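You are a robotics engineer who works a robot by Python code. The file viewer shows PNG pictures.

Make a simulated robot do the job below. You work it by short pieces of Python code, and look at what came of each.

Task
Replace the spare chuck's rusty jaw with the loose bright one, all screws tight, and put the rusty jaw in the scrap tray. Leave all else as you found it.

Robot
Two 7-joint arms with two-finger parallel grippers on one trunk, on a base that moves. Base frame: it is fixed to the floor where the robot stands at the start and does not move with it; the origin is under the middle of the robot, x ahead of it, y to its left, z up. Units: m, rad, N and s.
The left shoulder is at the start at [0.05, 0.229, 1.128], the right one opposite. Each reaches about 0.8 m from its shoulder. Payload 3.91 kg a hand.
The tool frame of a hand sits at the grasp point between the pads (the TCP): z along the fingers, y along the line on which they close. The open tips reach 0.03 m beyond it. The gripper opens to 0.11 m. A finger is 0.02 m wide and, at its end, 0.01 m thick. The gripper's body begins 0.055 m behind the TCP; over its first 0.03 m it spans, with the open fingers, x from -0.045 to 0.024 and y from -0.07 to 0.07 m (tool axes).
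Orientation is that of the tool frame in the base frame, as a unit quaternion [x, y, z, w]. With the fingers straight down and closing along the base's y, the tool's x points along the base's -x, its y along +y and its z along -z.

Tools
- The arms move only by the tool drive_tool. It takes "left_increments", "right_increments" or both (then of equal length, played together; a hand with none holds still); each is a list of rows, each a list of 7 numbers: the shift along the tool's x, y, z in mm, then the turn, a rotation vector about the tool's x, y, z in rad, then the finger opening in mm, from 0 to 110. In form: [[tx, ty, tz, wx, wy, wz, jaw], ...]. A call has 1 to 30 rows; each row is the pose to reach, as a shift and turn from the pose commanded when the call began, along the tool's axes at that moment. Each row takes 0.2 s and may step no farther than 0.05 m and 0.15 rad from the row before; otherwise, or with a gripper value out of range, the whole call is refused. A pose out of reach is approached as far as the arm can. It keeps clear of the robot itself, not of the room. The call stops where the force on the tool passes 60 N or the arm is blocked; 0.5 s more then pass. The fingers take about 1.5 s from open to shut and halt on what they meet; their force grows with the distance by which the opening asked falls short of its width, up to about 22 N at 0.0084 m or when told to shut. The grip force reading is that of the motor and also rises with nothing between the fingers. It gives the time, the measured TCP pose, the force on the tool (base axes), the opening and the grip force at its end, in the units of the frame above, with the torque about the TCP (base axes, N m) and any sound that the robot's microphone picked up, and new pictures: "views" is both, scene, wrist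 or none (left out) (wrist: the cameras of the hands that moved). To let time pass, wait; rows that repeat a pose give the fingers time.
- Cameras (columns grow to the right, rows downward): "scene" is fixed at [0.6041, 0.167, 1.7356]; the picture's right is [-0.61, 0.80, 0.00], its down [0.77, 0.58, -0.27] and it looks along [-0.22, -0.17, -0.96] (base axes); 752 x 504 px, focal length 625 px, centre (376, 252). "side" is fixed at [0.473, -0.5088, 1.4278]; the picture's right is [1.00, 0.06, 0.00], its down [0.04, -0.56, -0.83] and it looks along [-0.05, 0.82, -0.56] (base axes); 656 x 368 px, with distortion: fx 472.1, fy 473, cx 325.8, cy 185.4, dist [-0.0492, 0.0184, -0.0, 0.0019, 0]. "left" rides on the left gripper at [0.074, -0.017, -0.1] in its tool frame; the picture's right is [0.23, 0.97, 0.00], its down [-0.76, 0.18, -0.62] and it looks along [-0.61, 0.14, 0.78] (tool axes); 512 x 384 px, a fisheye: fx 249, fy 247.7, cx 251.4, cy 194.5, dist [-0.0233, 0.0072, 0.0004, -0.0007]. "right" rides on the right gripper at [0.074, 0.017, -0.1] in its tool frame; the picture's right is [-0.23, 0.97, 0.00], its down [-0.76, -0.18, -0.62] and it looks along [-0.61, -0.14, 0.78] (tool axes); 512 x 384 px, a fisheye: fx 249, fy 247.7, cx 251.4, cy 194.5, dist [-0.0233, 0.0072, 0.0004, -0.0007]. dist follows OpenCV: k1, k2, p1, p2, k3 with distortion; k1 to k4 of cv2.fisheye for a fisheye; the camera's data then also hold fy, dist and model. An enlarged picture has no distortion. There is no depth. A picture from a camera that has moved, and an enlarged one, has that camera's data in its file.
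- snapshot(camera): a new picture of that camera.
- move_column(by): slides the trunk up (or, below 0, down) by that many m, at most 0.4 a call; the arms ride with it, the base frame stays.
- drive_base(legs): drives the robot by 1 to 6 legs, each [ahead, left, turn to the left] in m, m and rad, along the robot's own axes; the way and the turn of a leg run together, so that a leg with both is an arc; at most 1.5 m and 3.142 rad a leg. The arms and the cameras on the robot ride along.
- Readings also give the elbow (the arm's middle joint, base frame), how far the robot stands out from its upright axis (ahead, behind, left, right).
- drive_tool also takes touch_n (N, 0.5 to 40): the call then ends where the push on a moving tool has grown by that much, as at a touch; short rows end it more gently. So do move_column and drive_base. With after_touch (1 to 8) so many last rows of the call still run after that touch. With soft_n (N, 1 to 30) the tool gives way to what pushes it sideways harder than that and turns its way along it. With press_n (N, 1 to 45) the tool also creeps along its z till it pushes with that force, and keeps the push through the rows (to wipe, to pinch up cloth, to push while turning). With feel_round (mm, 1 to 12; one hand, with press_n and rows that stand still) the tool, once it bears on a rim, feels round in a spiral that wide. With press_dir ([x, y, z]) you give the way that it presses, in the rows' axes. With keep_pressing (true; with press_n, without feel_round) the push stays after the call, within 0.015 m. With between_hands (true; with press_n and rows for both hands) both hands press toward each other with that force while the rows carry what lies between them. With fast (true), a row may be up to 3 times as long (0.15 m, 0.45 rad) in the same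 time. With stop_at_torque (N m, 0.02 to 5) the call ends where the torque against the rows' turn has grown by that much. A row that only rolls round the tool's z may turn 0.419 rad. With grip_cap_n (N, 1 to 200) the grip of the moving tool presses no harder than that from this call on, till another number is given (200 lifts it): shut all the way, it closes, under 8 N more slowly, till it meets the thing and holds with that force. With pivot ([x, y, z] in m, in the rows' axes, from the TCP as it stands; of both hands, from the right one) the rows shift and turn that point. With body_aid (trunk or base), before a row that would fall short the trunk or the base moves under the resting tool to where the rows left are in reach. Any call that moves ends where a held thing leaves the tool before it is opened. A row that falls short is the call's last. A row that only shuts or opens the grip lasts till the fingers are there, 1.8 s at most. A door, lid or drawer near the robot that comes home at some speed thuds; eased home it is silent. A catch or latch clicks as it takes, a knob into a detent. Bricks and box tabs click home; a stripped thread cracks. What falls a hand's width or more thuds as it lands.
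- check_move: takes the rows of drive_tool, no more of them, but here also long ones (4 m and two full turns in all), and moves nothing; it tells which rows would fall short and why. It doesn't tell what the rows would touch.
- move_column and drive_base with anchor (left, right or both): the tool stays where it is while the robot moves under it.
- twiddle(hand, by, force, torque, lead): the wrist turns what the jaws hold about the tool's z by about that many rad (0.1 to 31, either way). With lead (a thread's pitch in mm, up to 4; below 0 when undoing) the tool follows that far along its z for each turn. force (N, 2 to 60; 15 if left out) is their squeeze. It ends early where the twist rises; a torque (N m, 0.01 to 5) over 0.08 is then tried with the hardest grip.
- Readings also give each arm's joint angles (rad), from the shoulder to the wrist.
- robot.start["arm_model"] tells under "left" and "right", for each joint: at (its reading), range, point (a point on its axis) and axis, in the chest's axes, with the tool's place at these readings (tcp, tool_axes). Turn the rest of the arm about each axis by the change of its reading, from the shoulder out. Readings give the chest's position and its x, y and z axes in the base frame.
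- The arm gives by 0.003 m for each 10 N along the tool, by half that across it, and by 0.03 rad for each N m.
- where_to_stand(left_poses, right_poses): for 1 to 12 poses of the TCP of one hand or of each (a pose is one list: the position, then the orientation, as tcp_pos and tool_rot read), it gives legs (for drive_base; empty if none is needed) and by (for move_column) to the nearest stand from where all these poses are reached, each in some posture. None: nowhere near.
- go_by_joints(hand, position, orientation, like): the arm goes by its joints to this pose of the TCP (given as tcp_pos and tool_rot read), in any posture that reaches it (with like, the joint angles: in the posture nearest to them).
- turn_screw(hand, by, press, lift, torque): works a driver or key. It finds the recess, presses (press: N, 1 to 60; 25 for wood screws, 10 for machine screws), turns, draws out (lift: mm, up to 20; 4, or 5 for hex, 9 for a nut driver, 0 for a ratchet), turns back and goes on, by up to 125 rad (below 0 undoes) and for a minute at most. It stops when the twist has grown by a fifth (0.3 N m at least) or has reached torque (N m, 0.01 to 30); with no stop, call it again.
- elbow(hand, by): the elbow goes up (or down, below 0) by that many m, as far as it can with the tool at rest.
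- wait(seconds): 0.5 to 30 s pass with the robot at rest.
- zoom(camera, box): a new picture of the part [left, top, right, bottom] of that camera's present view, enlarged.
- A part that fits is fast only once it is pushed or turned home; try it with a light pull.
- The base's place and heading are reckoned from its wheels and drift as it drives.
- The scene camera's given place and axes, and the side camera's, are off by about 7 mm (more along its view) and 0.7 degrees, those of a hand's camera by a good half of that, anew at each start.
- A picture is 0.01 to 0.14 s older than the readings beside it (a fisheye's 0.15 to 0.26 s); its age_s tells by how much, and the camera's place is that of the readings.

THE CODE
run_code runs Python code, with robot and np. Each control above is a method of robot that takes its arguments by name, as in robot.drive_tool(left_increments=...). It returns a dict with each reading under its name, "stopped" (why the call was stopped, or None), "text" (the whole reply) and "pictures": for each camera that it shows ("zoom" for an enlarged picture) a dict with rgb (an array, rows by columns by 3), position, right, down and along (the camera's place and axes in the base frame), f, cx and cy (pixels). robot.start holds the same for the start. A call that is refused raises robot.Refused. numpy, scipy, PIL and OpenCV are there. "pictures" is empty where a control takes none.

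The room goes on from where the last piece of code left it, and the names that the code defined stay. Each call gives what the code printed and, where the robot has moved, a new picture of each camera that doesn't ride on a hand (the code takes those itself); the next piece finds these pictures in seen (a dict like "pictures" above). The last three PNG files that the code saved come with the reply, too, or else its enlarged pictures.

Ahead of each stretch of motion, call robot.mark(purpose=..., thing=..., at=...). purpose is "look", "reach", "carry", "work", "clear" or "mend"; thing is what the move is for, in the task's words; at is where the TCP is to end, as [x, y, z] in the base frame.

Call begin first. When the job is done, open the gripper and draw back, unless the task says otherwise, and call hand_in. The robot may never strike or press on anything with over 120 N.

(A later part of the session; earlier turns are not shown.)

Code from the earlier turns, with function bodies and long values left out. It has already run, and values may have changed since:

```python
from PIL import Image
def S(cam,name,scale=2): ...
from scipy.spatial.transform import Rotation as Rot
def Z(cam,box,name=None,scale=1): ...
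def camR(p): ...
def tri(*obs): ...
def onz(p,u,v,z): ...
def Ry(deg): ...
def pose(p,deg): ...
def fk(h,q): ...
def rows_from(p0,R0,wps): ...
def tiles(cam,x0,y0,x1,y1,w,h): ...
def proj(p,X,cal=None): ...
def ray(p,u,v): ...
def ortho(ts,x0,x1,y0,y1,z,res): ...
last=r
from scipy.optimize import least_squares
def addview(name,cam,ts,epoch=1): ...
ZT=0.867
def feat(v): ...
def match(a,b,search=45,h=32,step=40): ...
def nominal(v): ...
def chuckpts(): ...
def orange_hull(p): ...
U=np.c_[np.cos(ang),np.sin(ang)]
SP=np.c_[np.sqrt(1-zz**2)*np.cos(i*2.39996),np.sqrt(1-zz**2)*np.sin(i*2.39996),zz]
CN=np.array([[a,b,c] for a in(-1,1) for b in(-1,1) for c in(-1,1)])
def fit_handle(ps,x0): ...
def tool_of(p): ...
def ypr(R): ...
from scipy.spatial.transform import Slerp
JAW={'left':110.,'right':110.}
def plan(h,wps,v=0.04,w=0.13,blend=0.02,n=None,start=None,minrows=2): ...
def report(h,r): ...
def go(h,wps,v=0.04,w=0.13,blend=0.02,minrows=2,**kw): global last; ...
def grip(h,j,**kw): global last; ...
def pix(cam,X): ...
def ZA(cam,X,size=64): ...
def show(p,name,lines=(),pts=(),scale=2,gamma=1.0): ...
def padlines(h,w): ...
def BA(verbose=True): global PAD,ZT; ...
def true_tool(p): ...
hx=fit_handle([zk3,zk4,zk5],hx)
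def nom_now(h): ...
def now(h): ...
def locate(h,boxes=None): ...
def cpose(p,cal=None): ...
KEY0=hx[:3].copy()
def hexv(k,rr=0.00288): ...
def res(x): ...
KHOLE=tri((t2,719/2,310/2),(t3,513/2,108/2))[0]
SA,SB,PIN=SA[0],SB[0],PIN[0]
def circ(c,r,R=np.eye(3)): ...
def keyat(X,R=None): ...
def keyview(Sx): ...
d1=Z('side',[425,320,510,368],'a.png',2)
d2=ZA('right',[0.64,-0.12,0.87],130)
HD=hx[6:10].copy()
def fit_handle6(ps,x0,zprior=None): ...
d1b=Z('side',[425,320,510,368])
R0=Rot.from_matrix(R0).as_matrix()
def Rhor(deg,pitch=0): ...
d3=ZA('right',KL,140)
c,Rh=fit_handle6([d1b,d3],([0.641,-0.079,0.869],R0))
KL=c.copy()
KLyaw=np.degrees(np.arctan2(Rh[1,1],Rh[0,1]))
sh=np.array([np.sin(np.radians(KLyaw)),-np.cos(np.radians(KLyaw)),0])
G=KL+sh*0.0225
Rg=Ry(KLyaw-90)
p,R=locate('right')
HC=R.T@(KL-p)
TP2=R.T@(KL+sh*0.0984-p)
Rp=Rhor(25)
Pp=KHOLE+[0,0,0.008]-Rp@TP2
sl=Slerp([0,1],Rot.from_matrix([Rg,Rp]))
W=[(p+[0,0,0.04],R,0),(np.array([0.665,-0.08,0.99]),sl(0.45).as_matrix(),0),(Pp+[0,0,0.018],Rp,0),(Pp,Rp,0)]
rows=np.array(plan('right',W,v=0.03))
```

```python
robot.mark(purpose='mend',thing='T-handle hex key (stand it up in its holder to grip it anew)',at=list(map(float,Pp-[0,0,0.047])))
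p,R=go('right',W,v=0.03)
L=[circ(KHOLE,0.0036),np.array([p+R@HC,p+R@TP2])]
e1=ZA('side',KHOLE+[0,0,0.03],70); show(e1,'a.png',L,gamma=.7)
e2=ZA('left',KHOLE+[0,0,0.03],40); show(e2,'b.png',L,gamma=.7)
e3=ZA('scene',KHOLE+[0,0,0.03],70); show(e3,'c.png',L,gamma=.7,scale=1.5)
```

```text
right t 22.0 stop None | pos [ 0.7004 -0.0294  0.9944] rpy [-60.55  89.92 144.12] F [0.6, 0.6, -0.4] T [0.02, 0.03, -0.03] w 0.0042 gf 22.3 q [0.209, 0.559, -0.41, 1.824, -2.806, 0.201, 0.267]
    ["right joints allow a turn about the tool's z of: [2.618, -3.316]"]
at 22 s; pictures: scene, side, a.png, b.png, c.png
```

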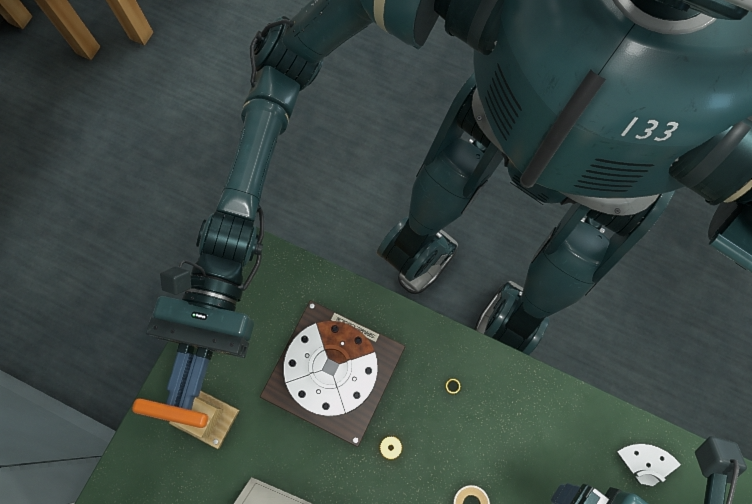

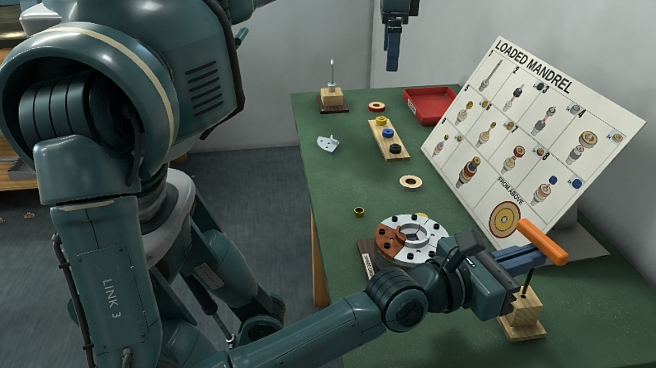

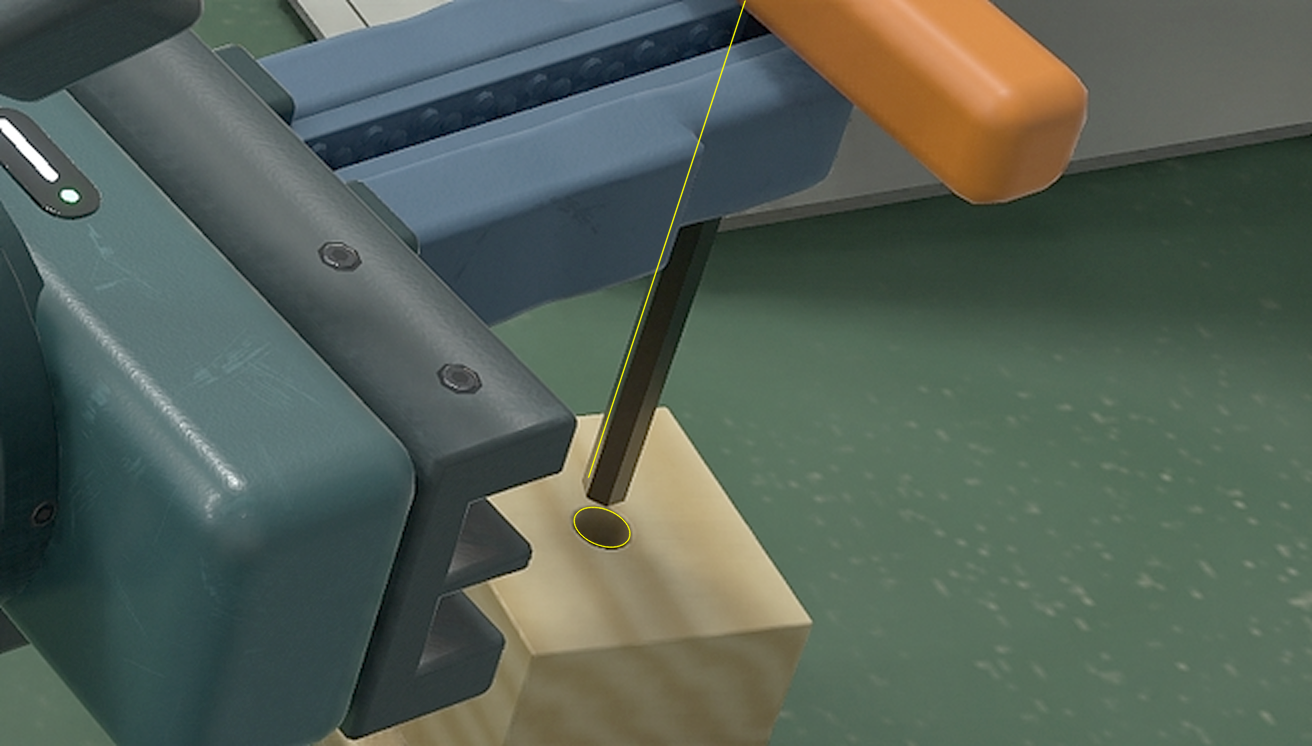

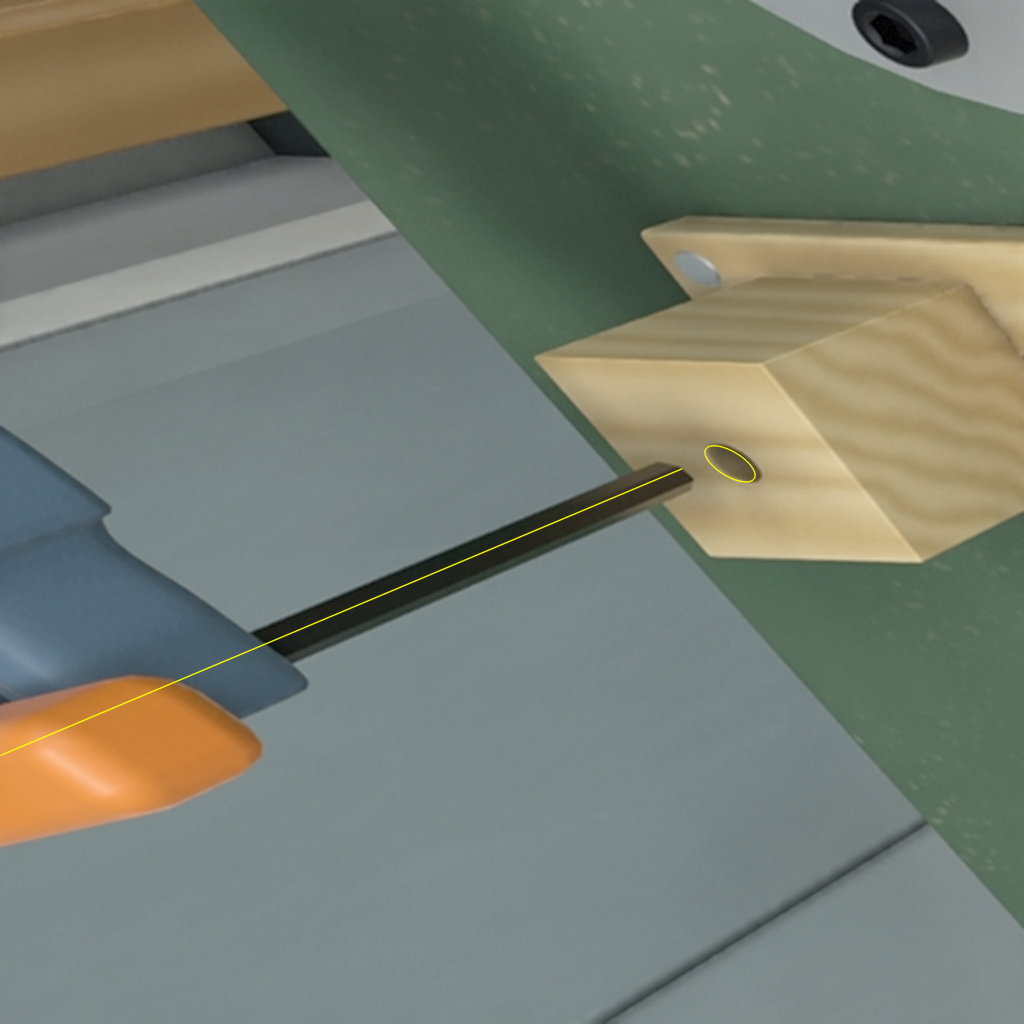

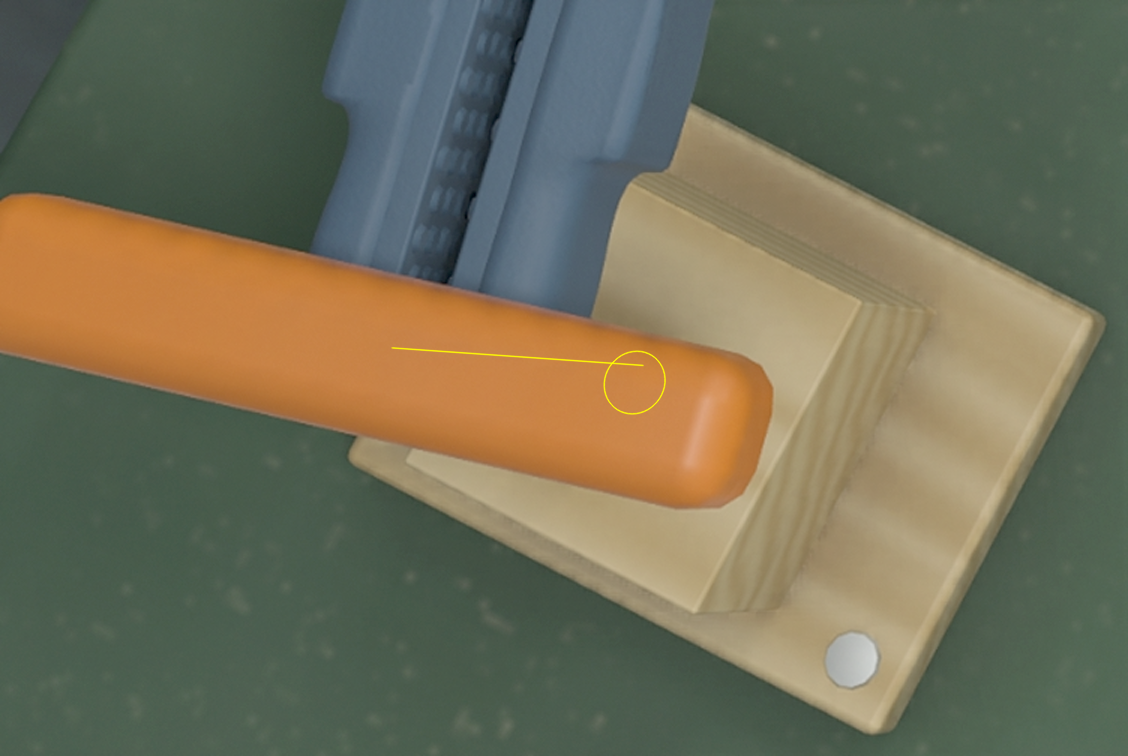

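```python
locate('left'); e2.pop('pose',None)
def hv2(k,yaw=25): a=np.radians(yaw+60*k); return 0.0029*np.array([np.cos(a),np.sin(a),0])
obs=[(e1,3,583,492),(e1,4,605,506),(e1,5,626,499),(e2,2,665,462),(e2,1,691,476),(e2,0,693,490)]
s=least_squares(lambda x:np.concatenate([proj(pc,x+hv2(k))-np.array([u,v])/2+0.25 for pc,k,u,v in obs]),KHOLE+[0,0,.008],x_scale=1e-3)
print((s.x-KHOLE)*1000,s.fun.round(1),last['right_elbow']); tipw=s.x
print(tri((e1,602/2,527/2),(e2,733/2,462/2))[0]-KHOLE)
h1=ZA('side',p+R@HC,70);h2=ZA('scene',p+R@HC,70)
c,Rh=fit_handle6([h1,h2],(p+R@HC,Rot.from_euler('z',25,degrees=True).as_matrix())); print((c-tipw)*1000)
L=[np.array([tipw+hv2(k) for k in range(7)]),circ(KHOLE,.0036)]
show(ZA('side',KHOLE,25),'a.png',L,gamma=.7,scale=1.5); show(ZA('left',KHOLE,16),'b.png',L,gamma=.7,scale=1.5)
```

```text
locate left n 775 rms 0.32 true [0.5391 0.4093 1.1365] [-0.02 -0.08  0.12] true-nom [ 0.2 -1.1  1.3] [0.11 0.06 0.01]
[-2.2452 -1.2596  8.7665] [ 1.1  1.   0.8 -1.  -1.1 -0.5  4.1  0.1 -0.7  0.4 -3.3 -1.7] [0.2632, -0.2372, 0.9514]
[-0.     -0.0002  0.    ]
rms px 43.9
[ -4.7281   3.8729 104.6263]
at 22 s; pictures: a.png, b.png
```

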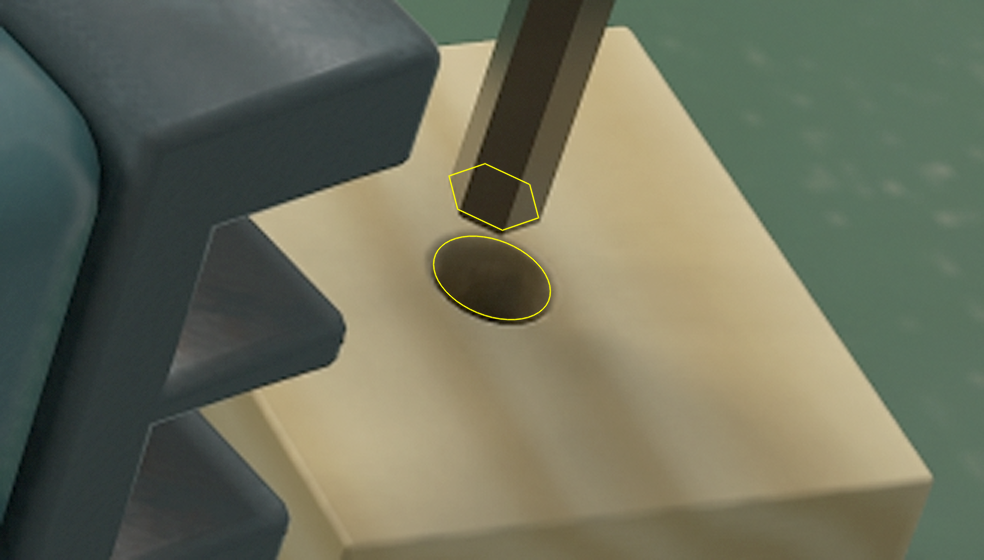

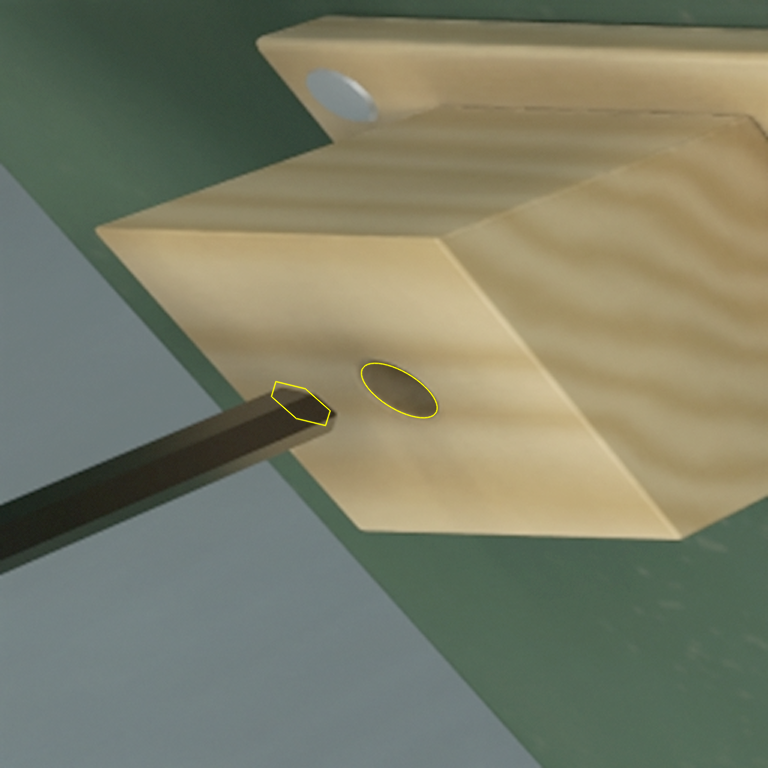

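```python
h1=ZA('side',p+R@HC,85);h2=ZA('scene',p+R@HC,90);h3=ZA('right',p+R@HC,200)
c,Rh=fit_handle6([h2,h3],(p+R@HC,Rot.from_euler('z',25,degrees=True).as_matrix())); print((c-tipw)*1000)
f1=ZA('side',tipw,12); show(f1,'a.png',gamma=.7,scale=1); f2=ZA('left',tipw,8);show(f2,'b.png',gamma=.7,scale=1); show(h1,'c.png',scale=1)
```

```text
rms px 2.18
[ 0.565   1.7374 98.1014]
at 22 s; pictures: a.png, b.png, c.png
```

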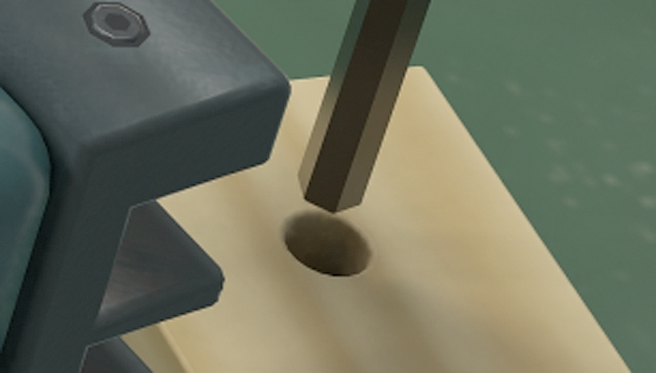

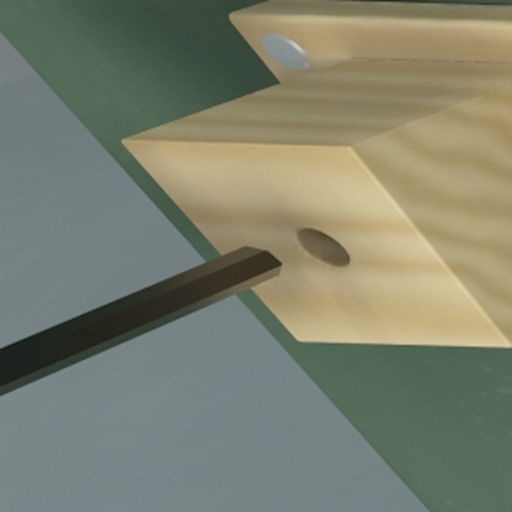

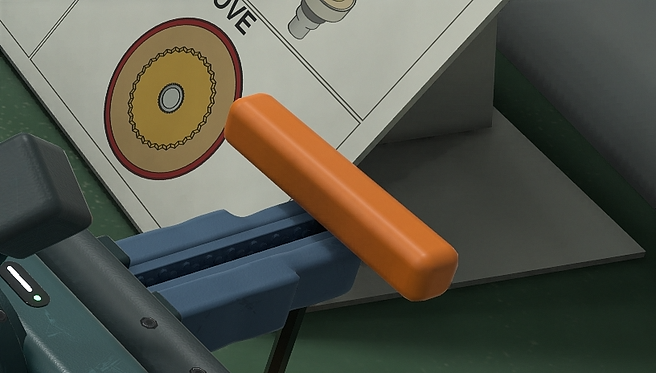

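```python
obs=[(f1,2,298,178),(f1,3,304,199),(f1,4,334,213),(f1,5,361,204),(f2,3,246,246),(f2,2,266,250),(f2,1,282,265),(f2,0,278,275)]
s=least_squares(lambda x:np.concatenate([proj(pc,x+hv2(k))-np.array([u,v]) for pc,k,u,v in obs]),KHOLE+[0,0,.008],x_scale=1e-3)
hole=tri((f1,327.5,243.5),(f2,324,247))[0]
print((s.x-KHOLE)*1000,s.fun.round(1),(hole-KHOLE)*1000,'handle-tip',(c-s.x)*1000); tipw=s.x
import warnings; warnings.filterwarnings('ignore')
p,R=now('right'); p_before=p.copy()
p,R=go('right',[(p+(hole+[0,0,0.002]-tipw),R,0)],v=0.01)
f1=ZA('side',KHOLE,12); f2=ZA('left',KHOLE,8)
show(f1,'a.png',gamma=.7,scale=1.5);show(f2,'b.png',gamma=.7,scale=2); print((tipw+p-p_before-hole)*1000)
```

```text
[-1.8812 -1.1841  8.2311] [ 1.  -3.2  1.  -0.7  2.7  0.2  1.1  0.4  0.1 -3.7 -0.3 -2.9  0.2 -3.3  1.1 -3.4] [-0.0011 -0.0183 -0.097 ] handle-tip [ 0.201   1.6619 98.6368]
right t 23.0 stop None | pos [ 0.7047 -0.029   0.9865] rpy [  -7.84   89.91 -162.93] F [-0.7, 0.1, -0.4] T [0.03, -0.03, -0.02] w 0.0042 gf 21.8 q [0.208, 0.536, -0.401, 1.801, -2.728, 0.19, 0.168]
    ["right joints allow a turn about the tool's z of: [2.443, -3.316]"]
[ 2.45   -0.7155  0.4197]
at 23 s; pictures: scene, side, a.png, b.png
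```

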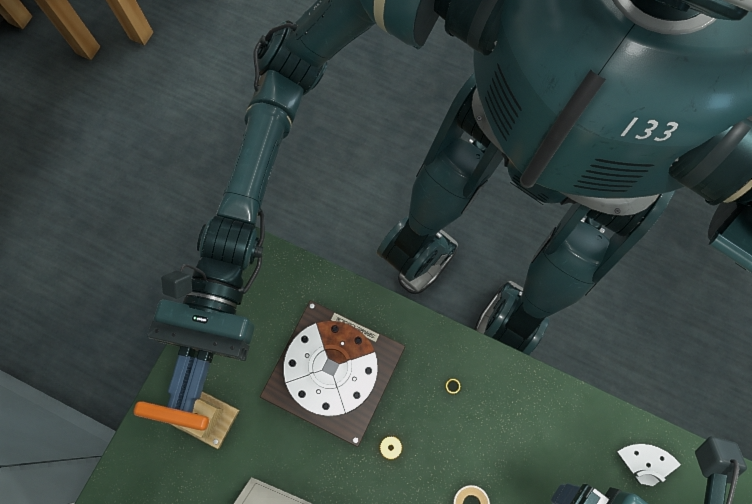

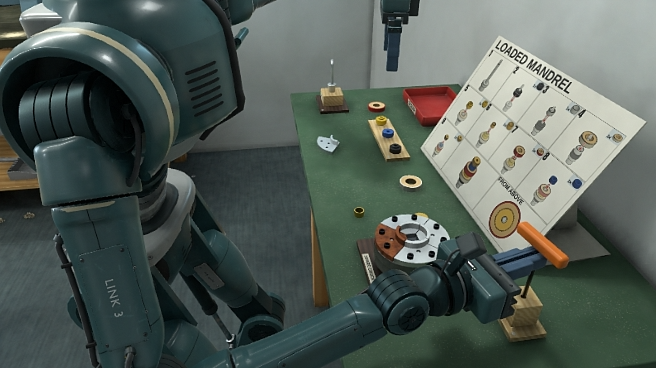

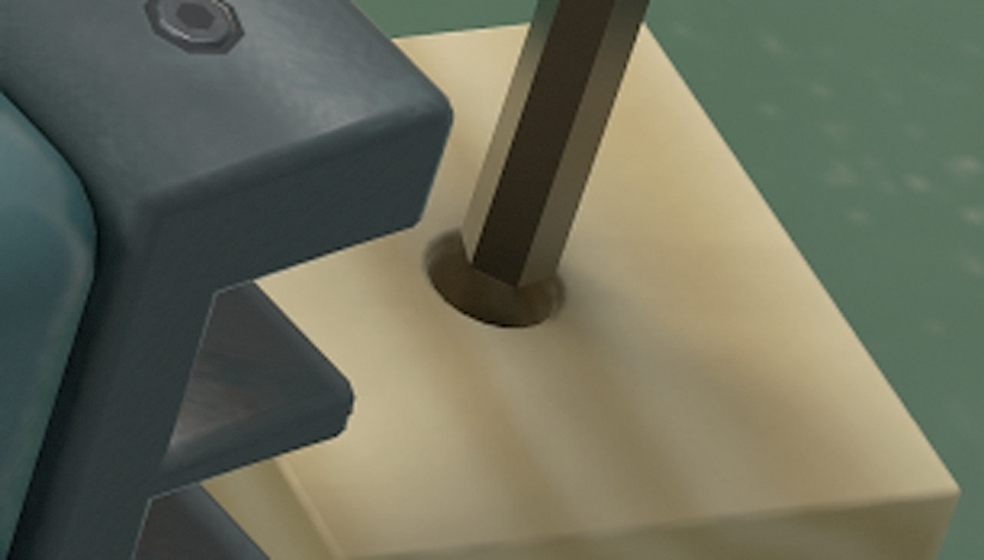

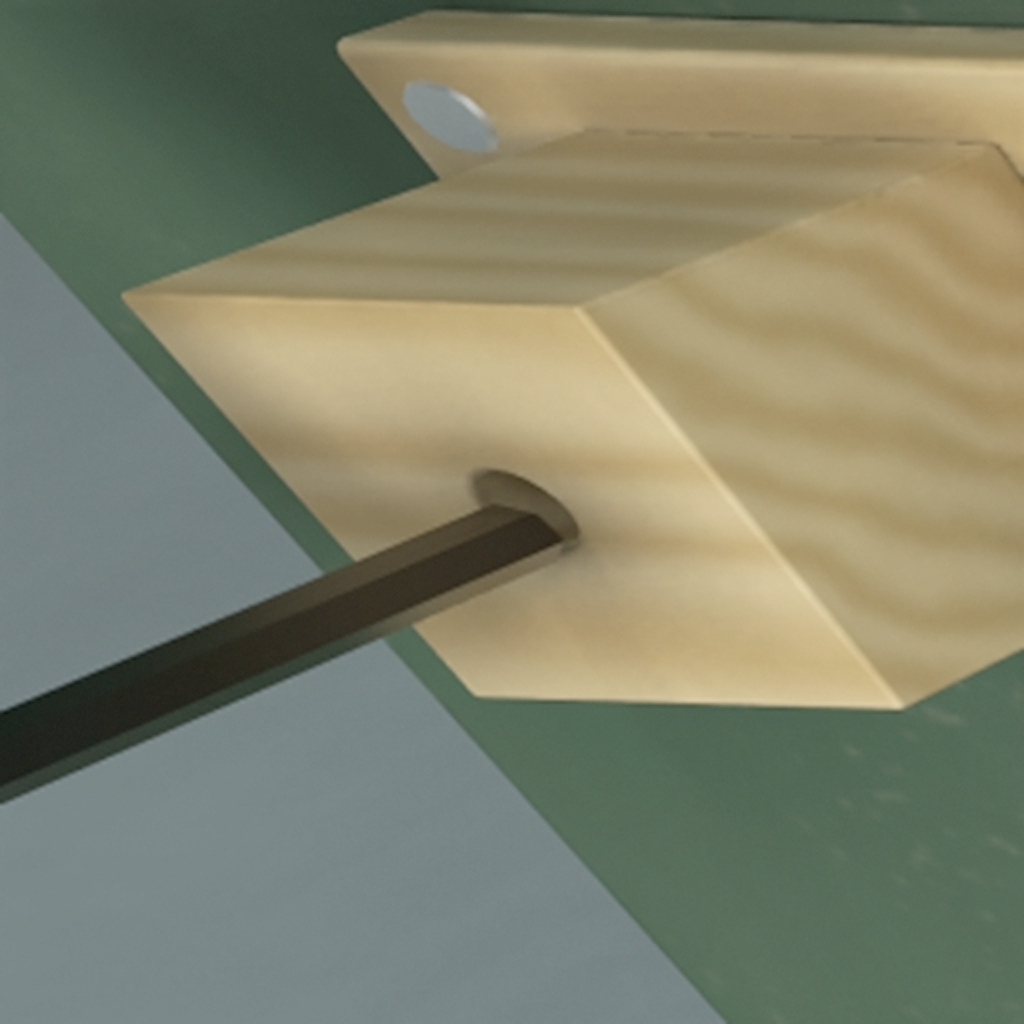

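```python
locate('left'); f2.pop('pose',None)
obs=[(f1,2,461/1.5,232/1.5),(f1,3,472/1.5,266/1.5),(f1,4,516/1.5,288/1.5),(f1,5,557/1.5,274/1.5),(f2,3,494/2,504/2),(f2,2,534/2,513/2),(f2,1,563/2,542/2)]
s=least_squares(lambda x:np.concatenate([proj(pc,x+hv2(k))-np.array([u,v]) for pc,k,u,v in obs]),KHOLE+[0,0,.002],x_scale=1e-3)
hole=tri((f1,495/1.5,278/1.5),(f2,527/2,509/2))
print((s.x-KHOLE)*1000,s.fun.round(1),(hole[0]-KHOLE)*1000,hole[1]); tipw=s.x
L=[np.array([tipw+hv2(k) for k in range(7)]),circ(KHOLE,.0038)]
show(f1,'a.png',L,gamma=.7,scale=1.5);show(f2,'b.png',L,gamma=.7,scale=2)
```

```text
locate left n 787 rms 0.32 true [0.5392 0.4094 1.1366] [-0.03 -0.08  0.14] true-nom [ 0.4 -1.1  1.4] [0.11 0.05 0.02]
[0.9718 0.8193 1.4367] [ 1.3 -1.2 -0.  -0.5  2.  -0.3 -0.   0.3  0.4 -2.6 -0.5 -2.4  0.8 -2.6] [ 0.0969 -0.0309 -0.0371] [np.float64(0.09), np.float64(0.09)]
at 23 s; pictures: a.png, b.png
```

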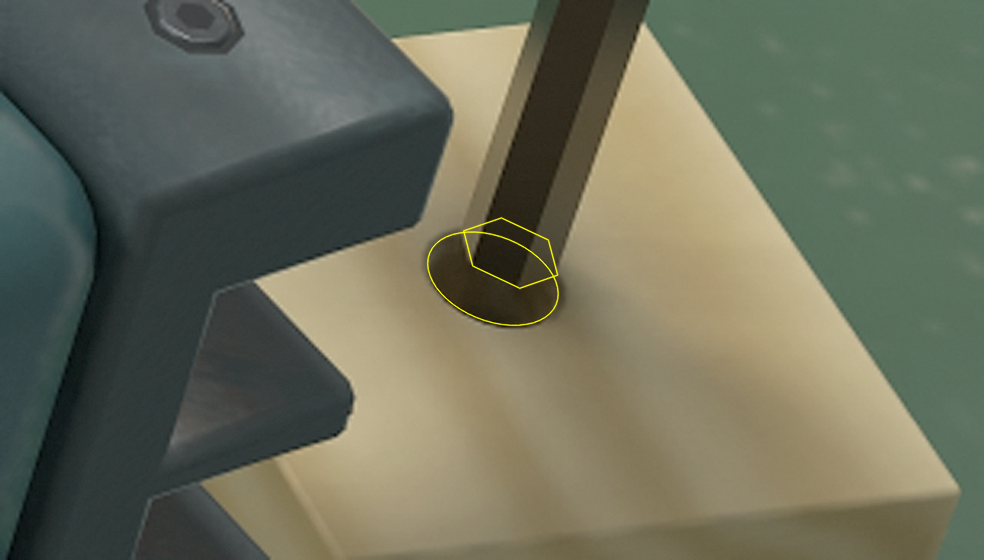

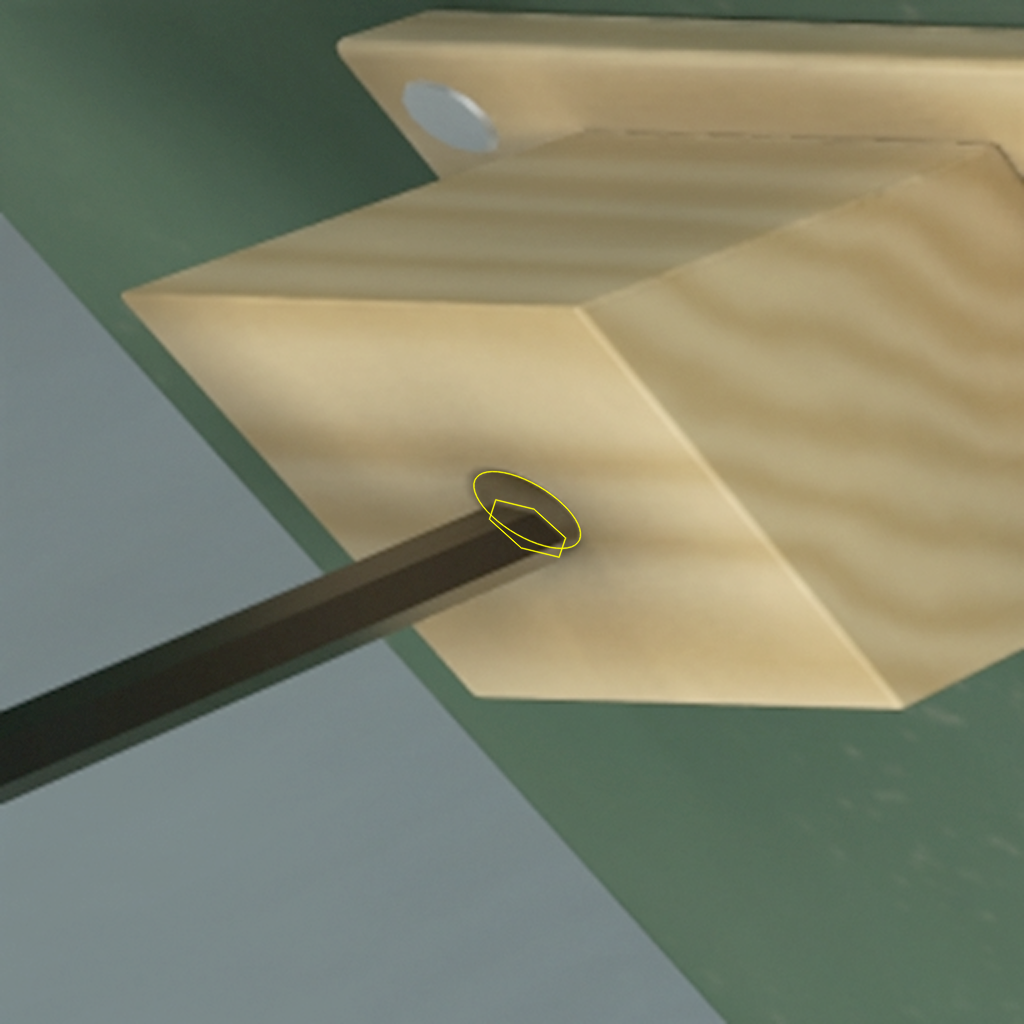

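```python
def rel(h,ds,jaw=None,**kw):
    """rows from base-frame shifts in mm"""
    global last
    p,R=now(h); j=JAW[h] if jaw is None else jaw
    rows=[list(map(float,R.T@np.array(d[:3],float)))+[0.,0.,0.,float(d[3] if len(d)>3 else j)] for d in ds]
    last=robot.drive_tool(**{h+'_increments':rows},**kw); JAW[h]=rows[-1][6]; return report(h,last)
p,R=rel('right',[(-0.9,-0.8,-0.3),(-0.9,-0.8,-2),(-0.9,-0.8,-5),(-0.9,-0.9,-10),(-0.9,-1,-20),(-0.9,-1.1,-30),(-0.9,-1.2,-39.5)],touch_n=4)
```

```text
right t 25.4 stop None | pos [ 0.7028 -0.0315  0.9497] rpy [155.13  89.99  -0.05] F [0.7, 0.0, -1.0] T [-0.01, -0.02, 0.0] w 0.0042 gf 22.4 q [0.178, 0.517, -0.421, 1.707, -2.562, 0.079, -0.033]
    ["right joints allow a turn about the tool's z of: [2.967, -3.316]"]
at 25 s; pictures: scene, side
```

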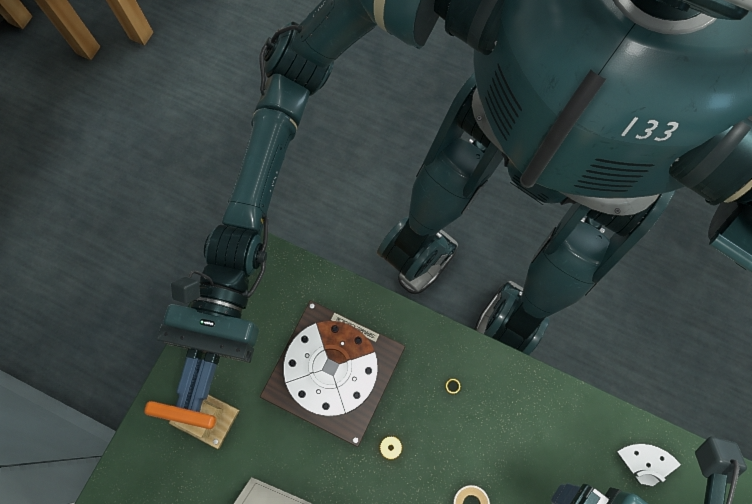

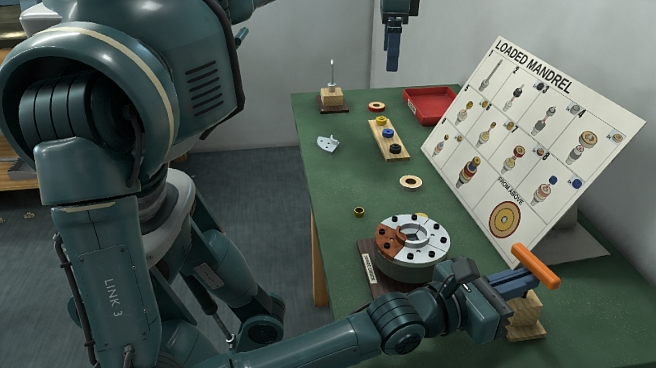

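```python
grip('right',20)
p,R=now('right'); Rt=Ry(-65); sl=Slerp([0,1],Rot.from_matrix([R,Rt])); fz=np.array([0,0,0.03])
f0=p+R@fz-R[:,2]*0.03
Rm=sl(0.3).as_matrix()
W=[(f0-R@fz,R,22),(f0+[0,0,0.06]-Rm@fz,Rm,30),(KEY0+[0,0,0.06],Rt,36)]
rows=np.array(plan('right',W,v=0.03,blend=0.012))
for rw in rows:
    q=p+R@rw[:3]/1000; Q=R@Rot.from_rotvec(rw[3:6]).as_matrix()
    F=np.array([[x,y*(rw[6]/2000+.01),z] for x in(-.01,.01) for y in(-1,1) for z in(.03,.015,0)])@Q.T+q
    e=np.abs((F-KEY0)@Rot.from_euler('z',25,degrees=True).as_matrix())-HD[:3]
    print(round(1000*np.linalg.norm(np.maximum(e,0),axis=1).min(),1),end=' ')
robot.mark(purpose='mend',thing='T-handle hex key (grip it anew from above)',at=list(map(float,KEY0)))
go('right',W,v=0.03,blend=0.012)
p,R=locate('right')
h1=ZA('side',KEY0,70);h2=ZA('left',KEY0,50);h3=ZA('right',KEY0,160)
show(h1,'a.png',scale=1);show(h2,'b.png',scale=1);show(h3,'c.png',scale=1)
```

```text
right t 25.9 stop None | pos [ 0.7028 -0.0315  0.9497] rpy [153.7   89.99  -1.48] F [0.2, 0.5, 0.2] T [-0.05, -0.04, -0.02] w 0.0201 gf 0.1 q [0.178, 0.518, -0.421, 1.707, -2.562, 0.079, -0.033]
    ["right joints allow a turn about the tool's z of: [2.967, -3.316]"]
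1.0 11.3 14.5 13.9 12.9 18.5 28.1 29.7 28.7 28.0 27.3 26.6 25.8 25.2 25.1 25.5 26.4 27.6 28.8 29.2 right t 31.4 stop None | pos [ 0.7241 -0.0192  1.0277] rpy [  0.18   0.11 -64.67] F [0.0, -0.3, -0.2] T [0.01, 0.0, 0.02] w 0.0345 gf 0.0 q [1.457, 0.41, -1.318, 1.101, -1.758, 1.703, -1.349]
    ["right joints allow a turn about the tool's z of: [4.363, -1.571]"]
locate right n 309 rms 0.51 true [ 0.725  -0.0186  1.0289] [  0.21   0.07 -64.55] true-nom [-0.3 -0.5  1.4] [-0.02 -0.03 -0.13]
at 31 s; pictures: scene, side, a.png, b.png, c.png
```

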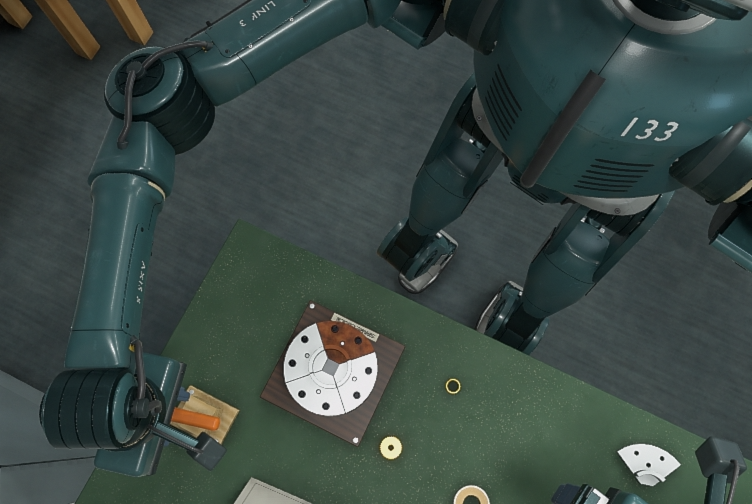

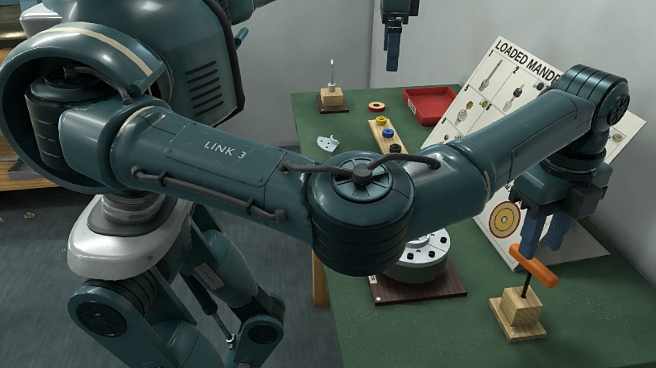

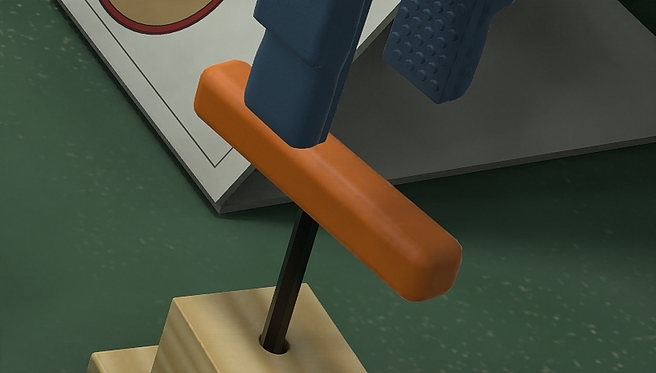

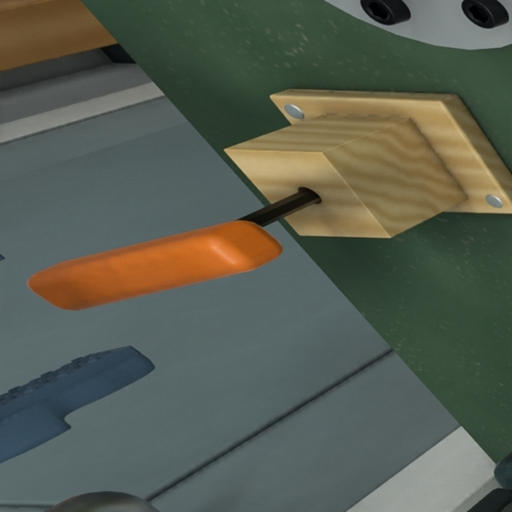

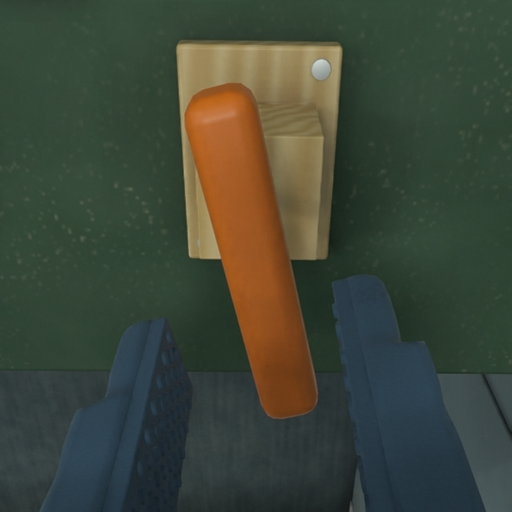

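```python
locate('left'); h2.pop('pose',None)
c,Rh=fit_handle6([h1,h2,h3],(KEY0,Rot.from_euler('z',25,degrees=True).as_matrix())); print(c,(c-KHOLE)*1000,Rot.from_matrix(Rh).as_euler('xyz',degrees=True))
L=[np.array([c+hv2(k),c-Rh[:,2]*0.06+hv2(k)]) for k in (2,5)]
show(h1,'a.png',L,gamma=.7)
L=[np.array([c+hv2(k),c-Rh[:,2]*0.06+hv2(k)]) for k in (0,3)]
show(h2,'b.png',L,gamma=.7)
```

```text
locate left n 775 rms 0.3 true [0.5391 0.4094 1.1364] [-0.02 -0.07  0.13] true-nom [ 0.3 -1.1  1.1] [0.11 0.06 0.  ]
rms px 0.35
[ 0.7246 -0.0159  0.9696] [-0.5541  3.7227 59.1527] [-2.5309  1.3313 25.0122]
at 31 s; pictures: a.png, b.png
```

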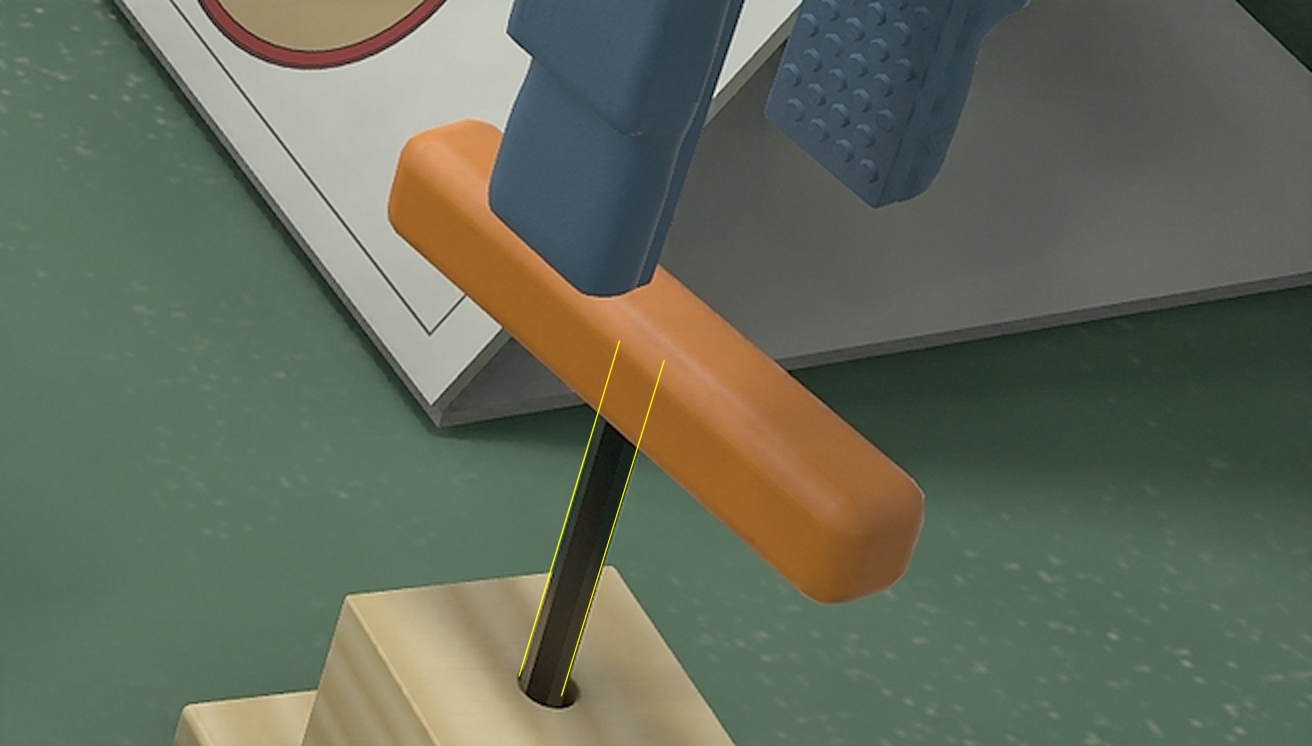

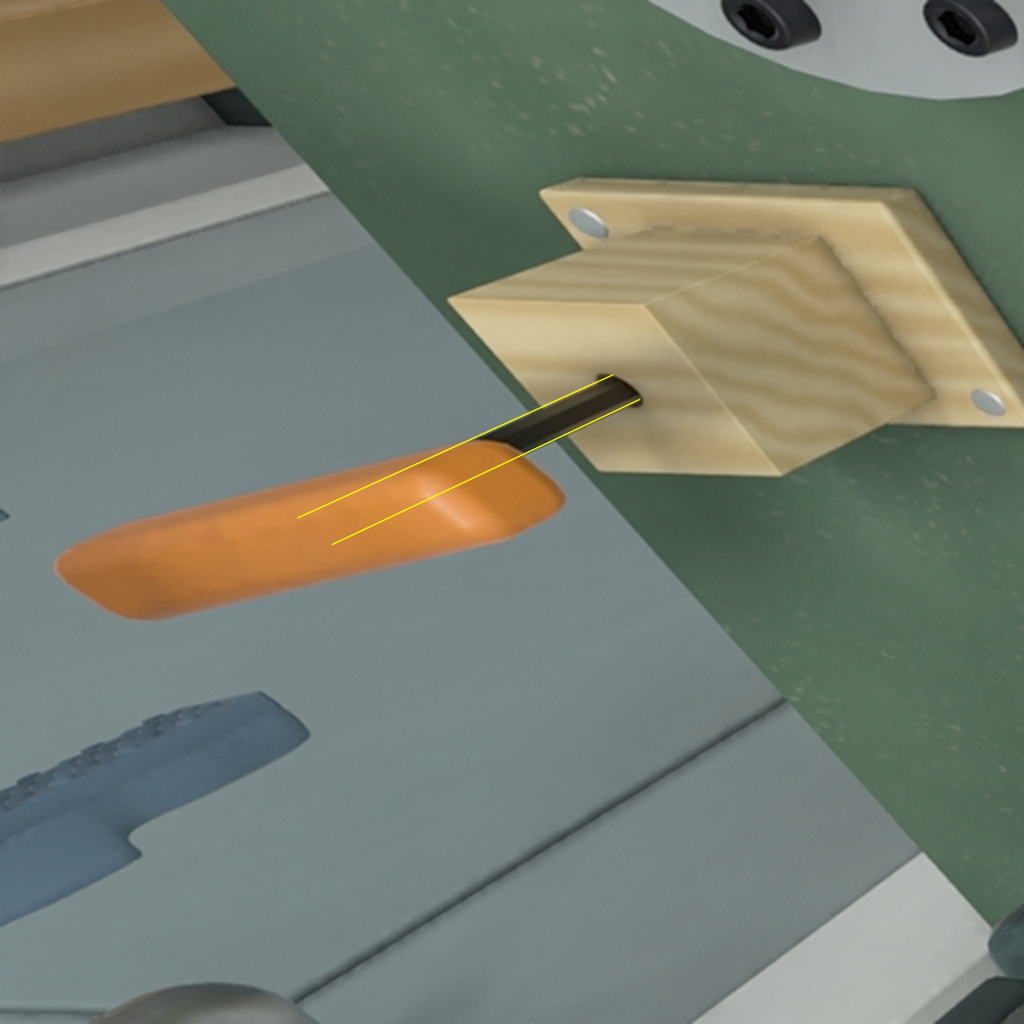

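```python
KC,KR=c.copy(),Rh.copy(); Rg=KR@Ry(-90); Pg=KC+Rg[:,2]*0.004
go('right',[(Pg-Rg[:,2]*0.04,Rg,32),(Pg,Rg,26)],v=0.025)
p,R=locate('right'); print('handle',R.T@(KC-p)*1000,'tip',R.T@(KC-KR[:,2]*0.0984-p)*1000)
Image.fromarray(np.zeros((8,8,3),np.uint8)).save('a.png')
```

```text
right t 32.9 stop None | pos [ 0.7271 -0.0163  0.9647] rpy [ -1.33  -2.5  -64.64] F [-0.4, -0.1, -0.2] T [0.01, -0.02, 0.01] w 0.0267 gf 0.0 q [1.374, 0.377, -1.381, 1.066, -1.824, 1.613, -1.34]
    ["right joints allow a turn about the tool's z of: [4.363, -1.571]"]
locate right n 260 rms 0.63 true [ 0.7249 -0.0161  0.9636] [ -1.32  -2.55 -64.83] true-nom [-2.5 -0.3  0.3] [-0.01 -0.08 -0.32]
handle [-0.0061 -0.34   -6.0332] tip [ 0.0391 -0.3735 92.3667]
at 33 s; pictures: scene, side, a.png
```

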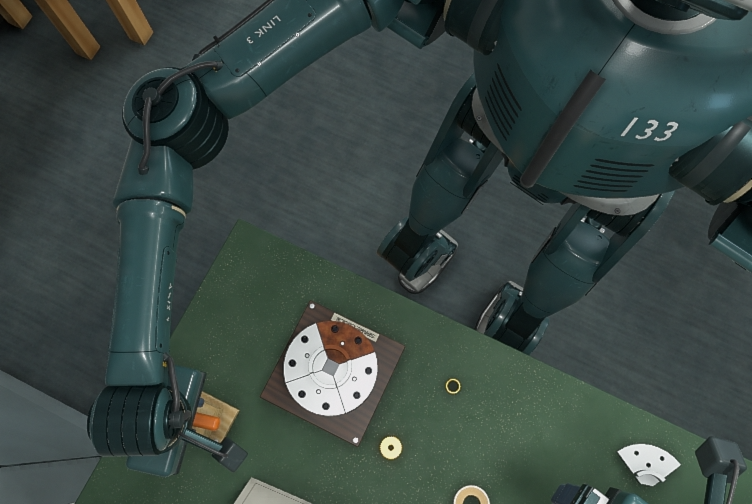

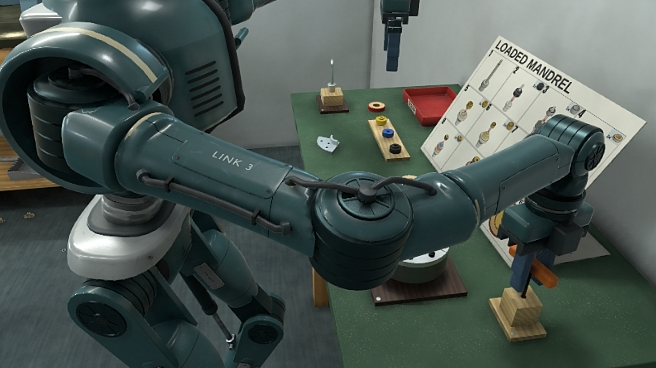

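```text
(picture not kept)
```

```python
p,R=grip('right',0); TIP=np.array([0,-0.0004,0.0924])
robot.mark(purpose='carry',thing='T-handle hex key',at=list(map(float,keyat(SA+[0,0,0.005])[0])))
go('right',[(p-R[:,2]*0.055,R,0),keyat([0.69,-0.012,0.958]),keyat(SA+[0.012,-0.005,0.022]),keyat(SA+[0,0,0.005])],v=0.02,blend=0.008)
p,R=locate('right'); locate('left'); print('tip-screw',(p+R@TIP-SA)*1000)
kv=keyview(SA)
```

```text
right t 33.4 stop None | pos [ 0.7249 -0.0161  0.9637] rpy [ -1.3   -2.56 -64.83] F [1.2, -0.5, 0.3] T [0.0, 0.01, 0.0] w 0.0152 gf 21.2 q [1.374, 0.379, -1.381, 1.066, -1.824, 1.613, -1.34]
    ["right joints allow a turn about the tool's z of: [4.363, -1.571]"]
right t 37.3 stop None | pos [0.5287 0.0551 1.0357] rpy [  0.11  -0.12 -78.31] F [0.5, 0.0, -0.6] T [-0.02, 0.02, 0.0] w 0.0151 gf 21.4 q [1.435, 0.567, -1.358, 1.974, -1.623, 1.742, -0.386]
    ["right joints allow a turn about the tool's z of: [3.316, -2.618]"]
locate right n 240 rms 0.36 true [0.5306 0.0547 1.0352] [  0.04  -0.05 -78.29] true-nom [-0.5 -0.7 -0.2] [-0.06 -0.01 -0.29]
locate left n 774 rms 0.32 true [0.5391 0.4093 1.1364] [-0.02 -0.06  0.12] true-nom [ 0.3 -1.2  1.1] [0.11 0.07 0.01]
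tip-screw [ 0.3715 -0.642   7.5837]
at 37 s; pictures: scene, side, a.png, b.png, c.png
```

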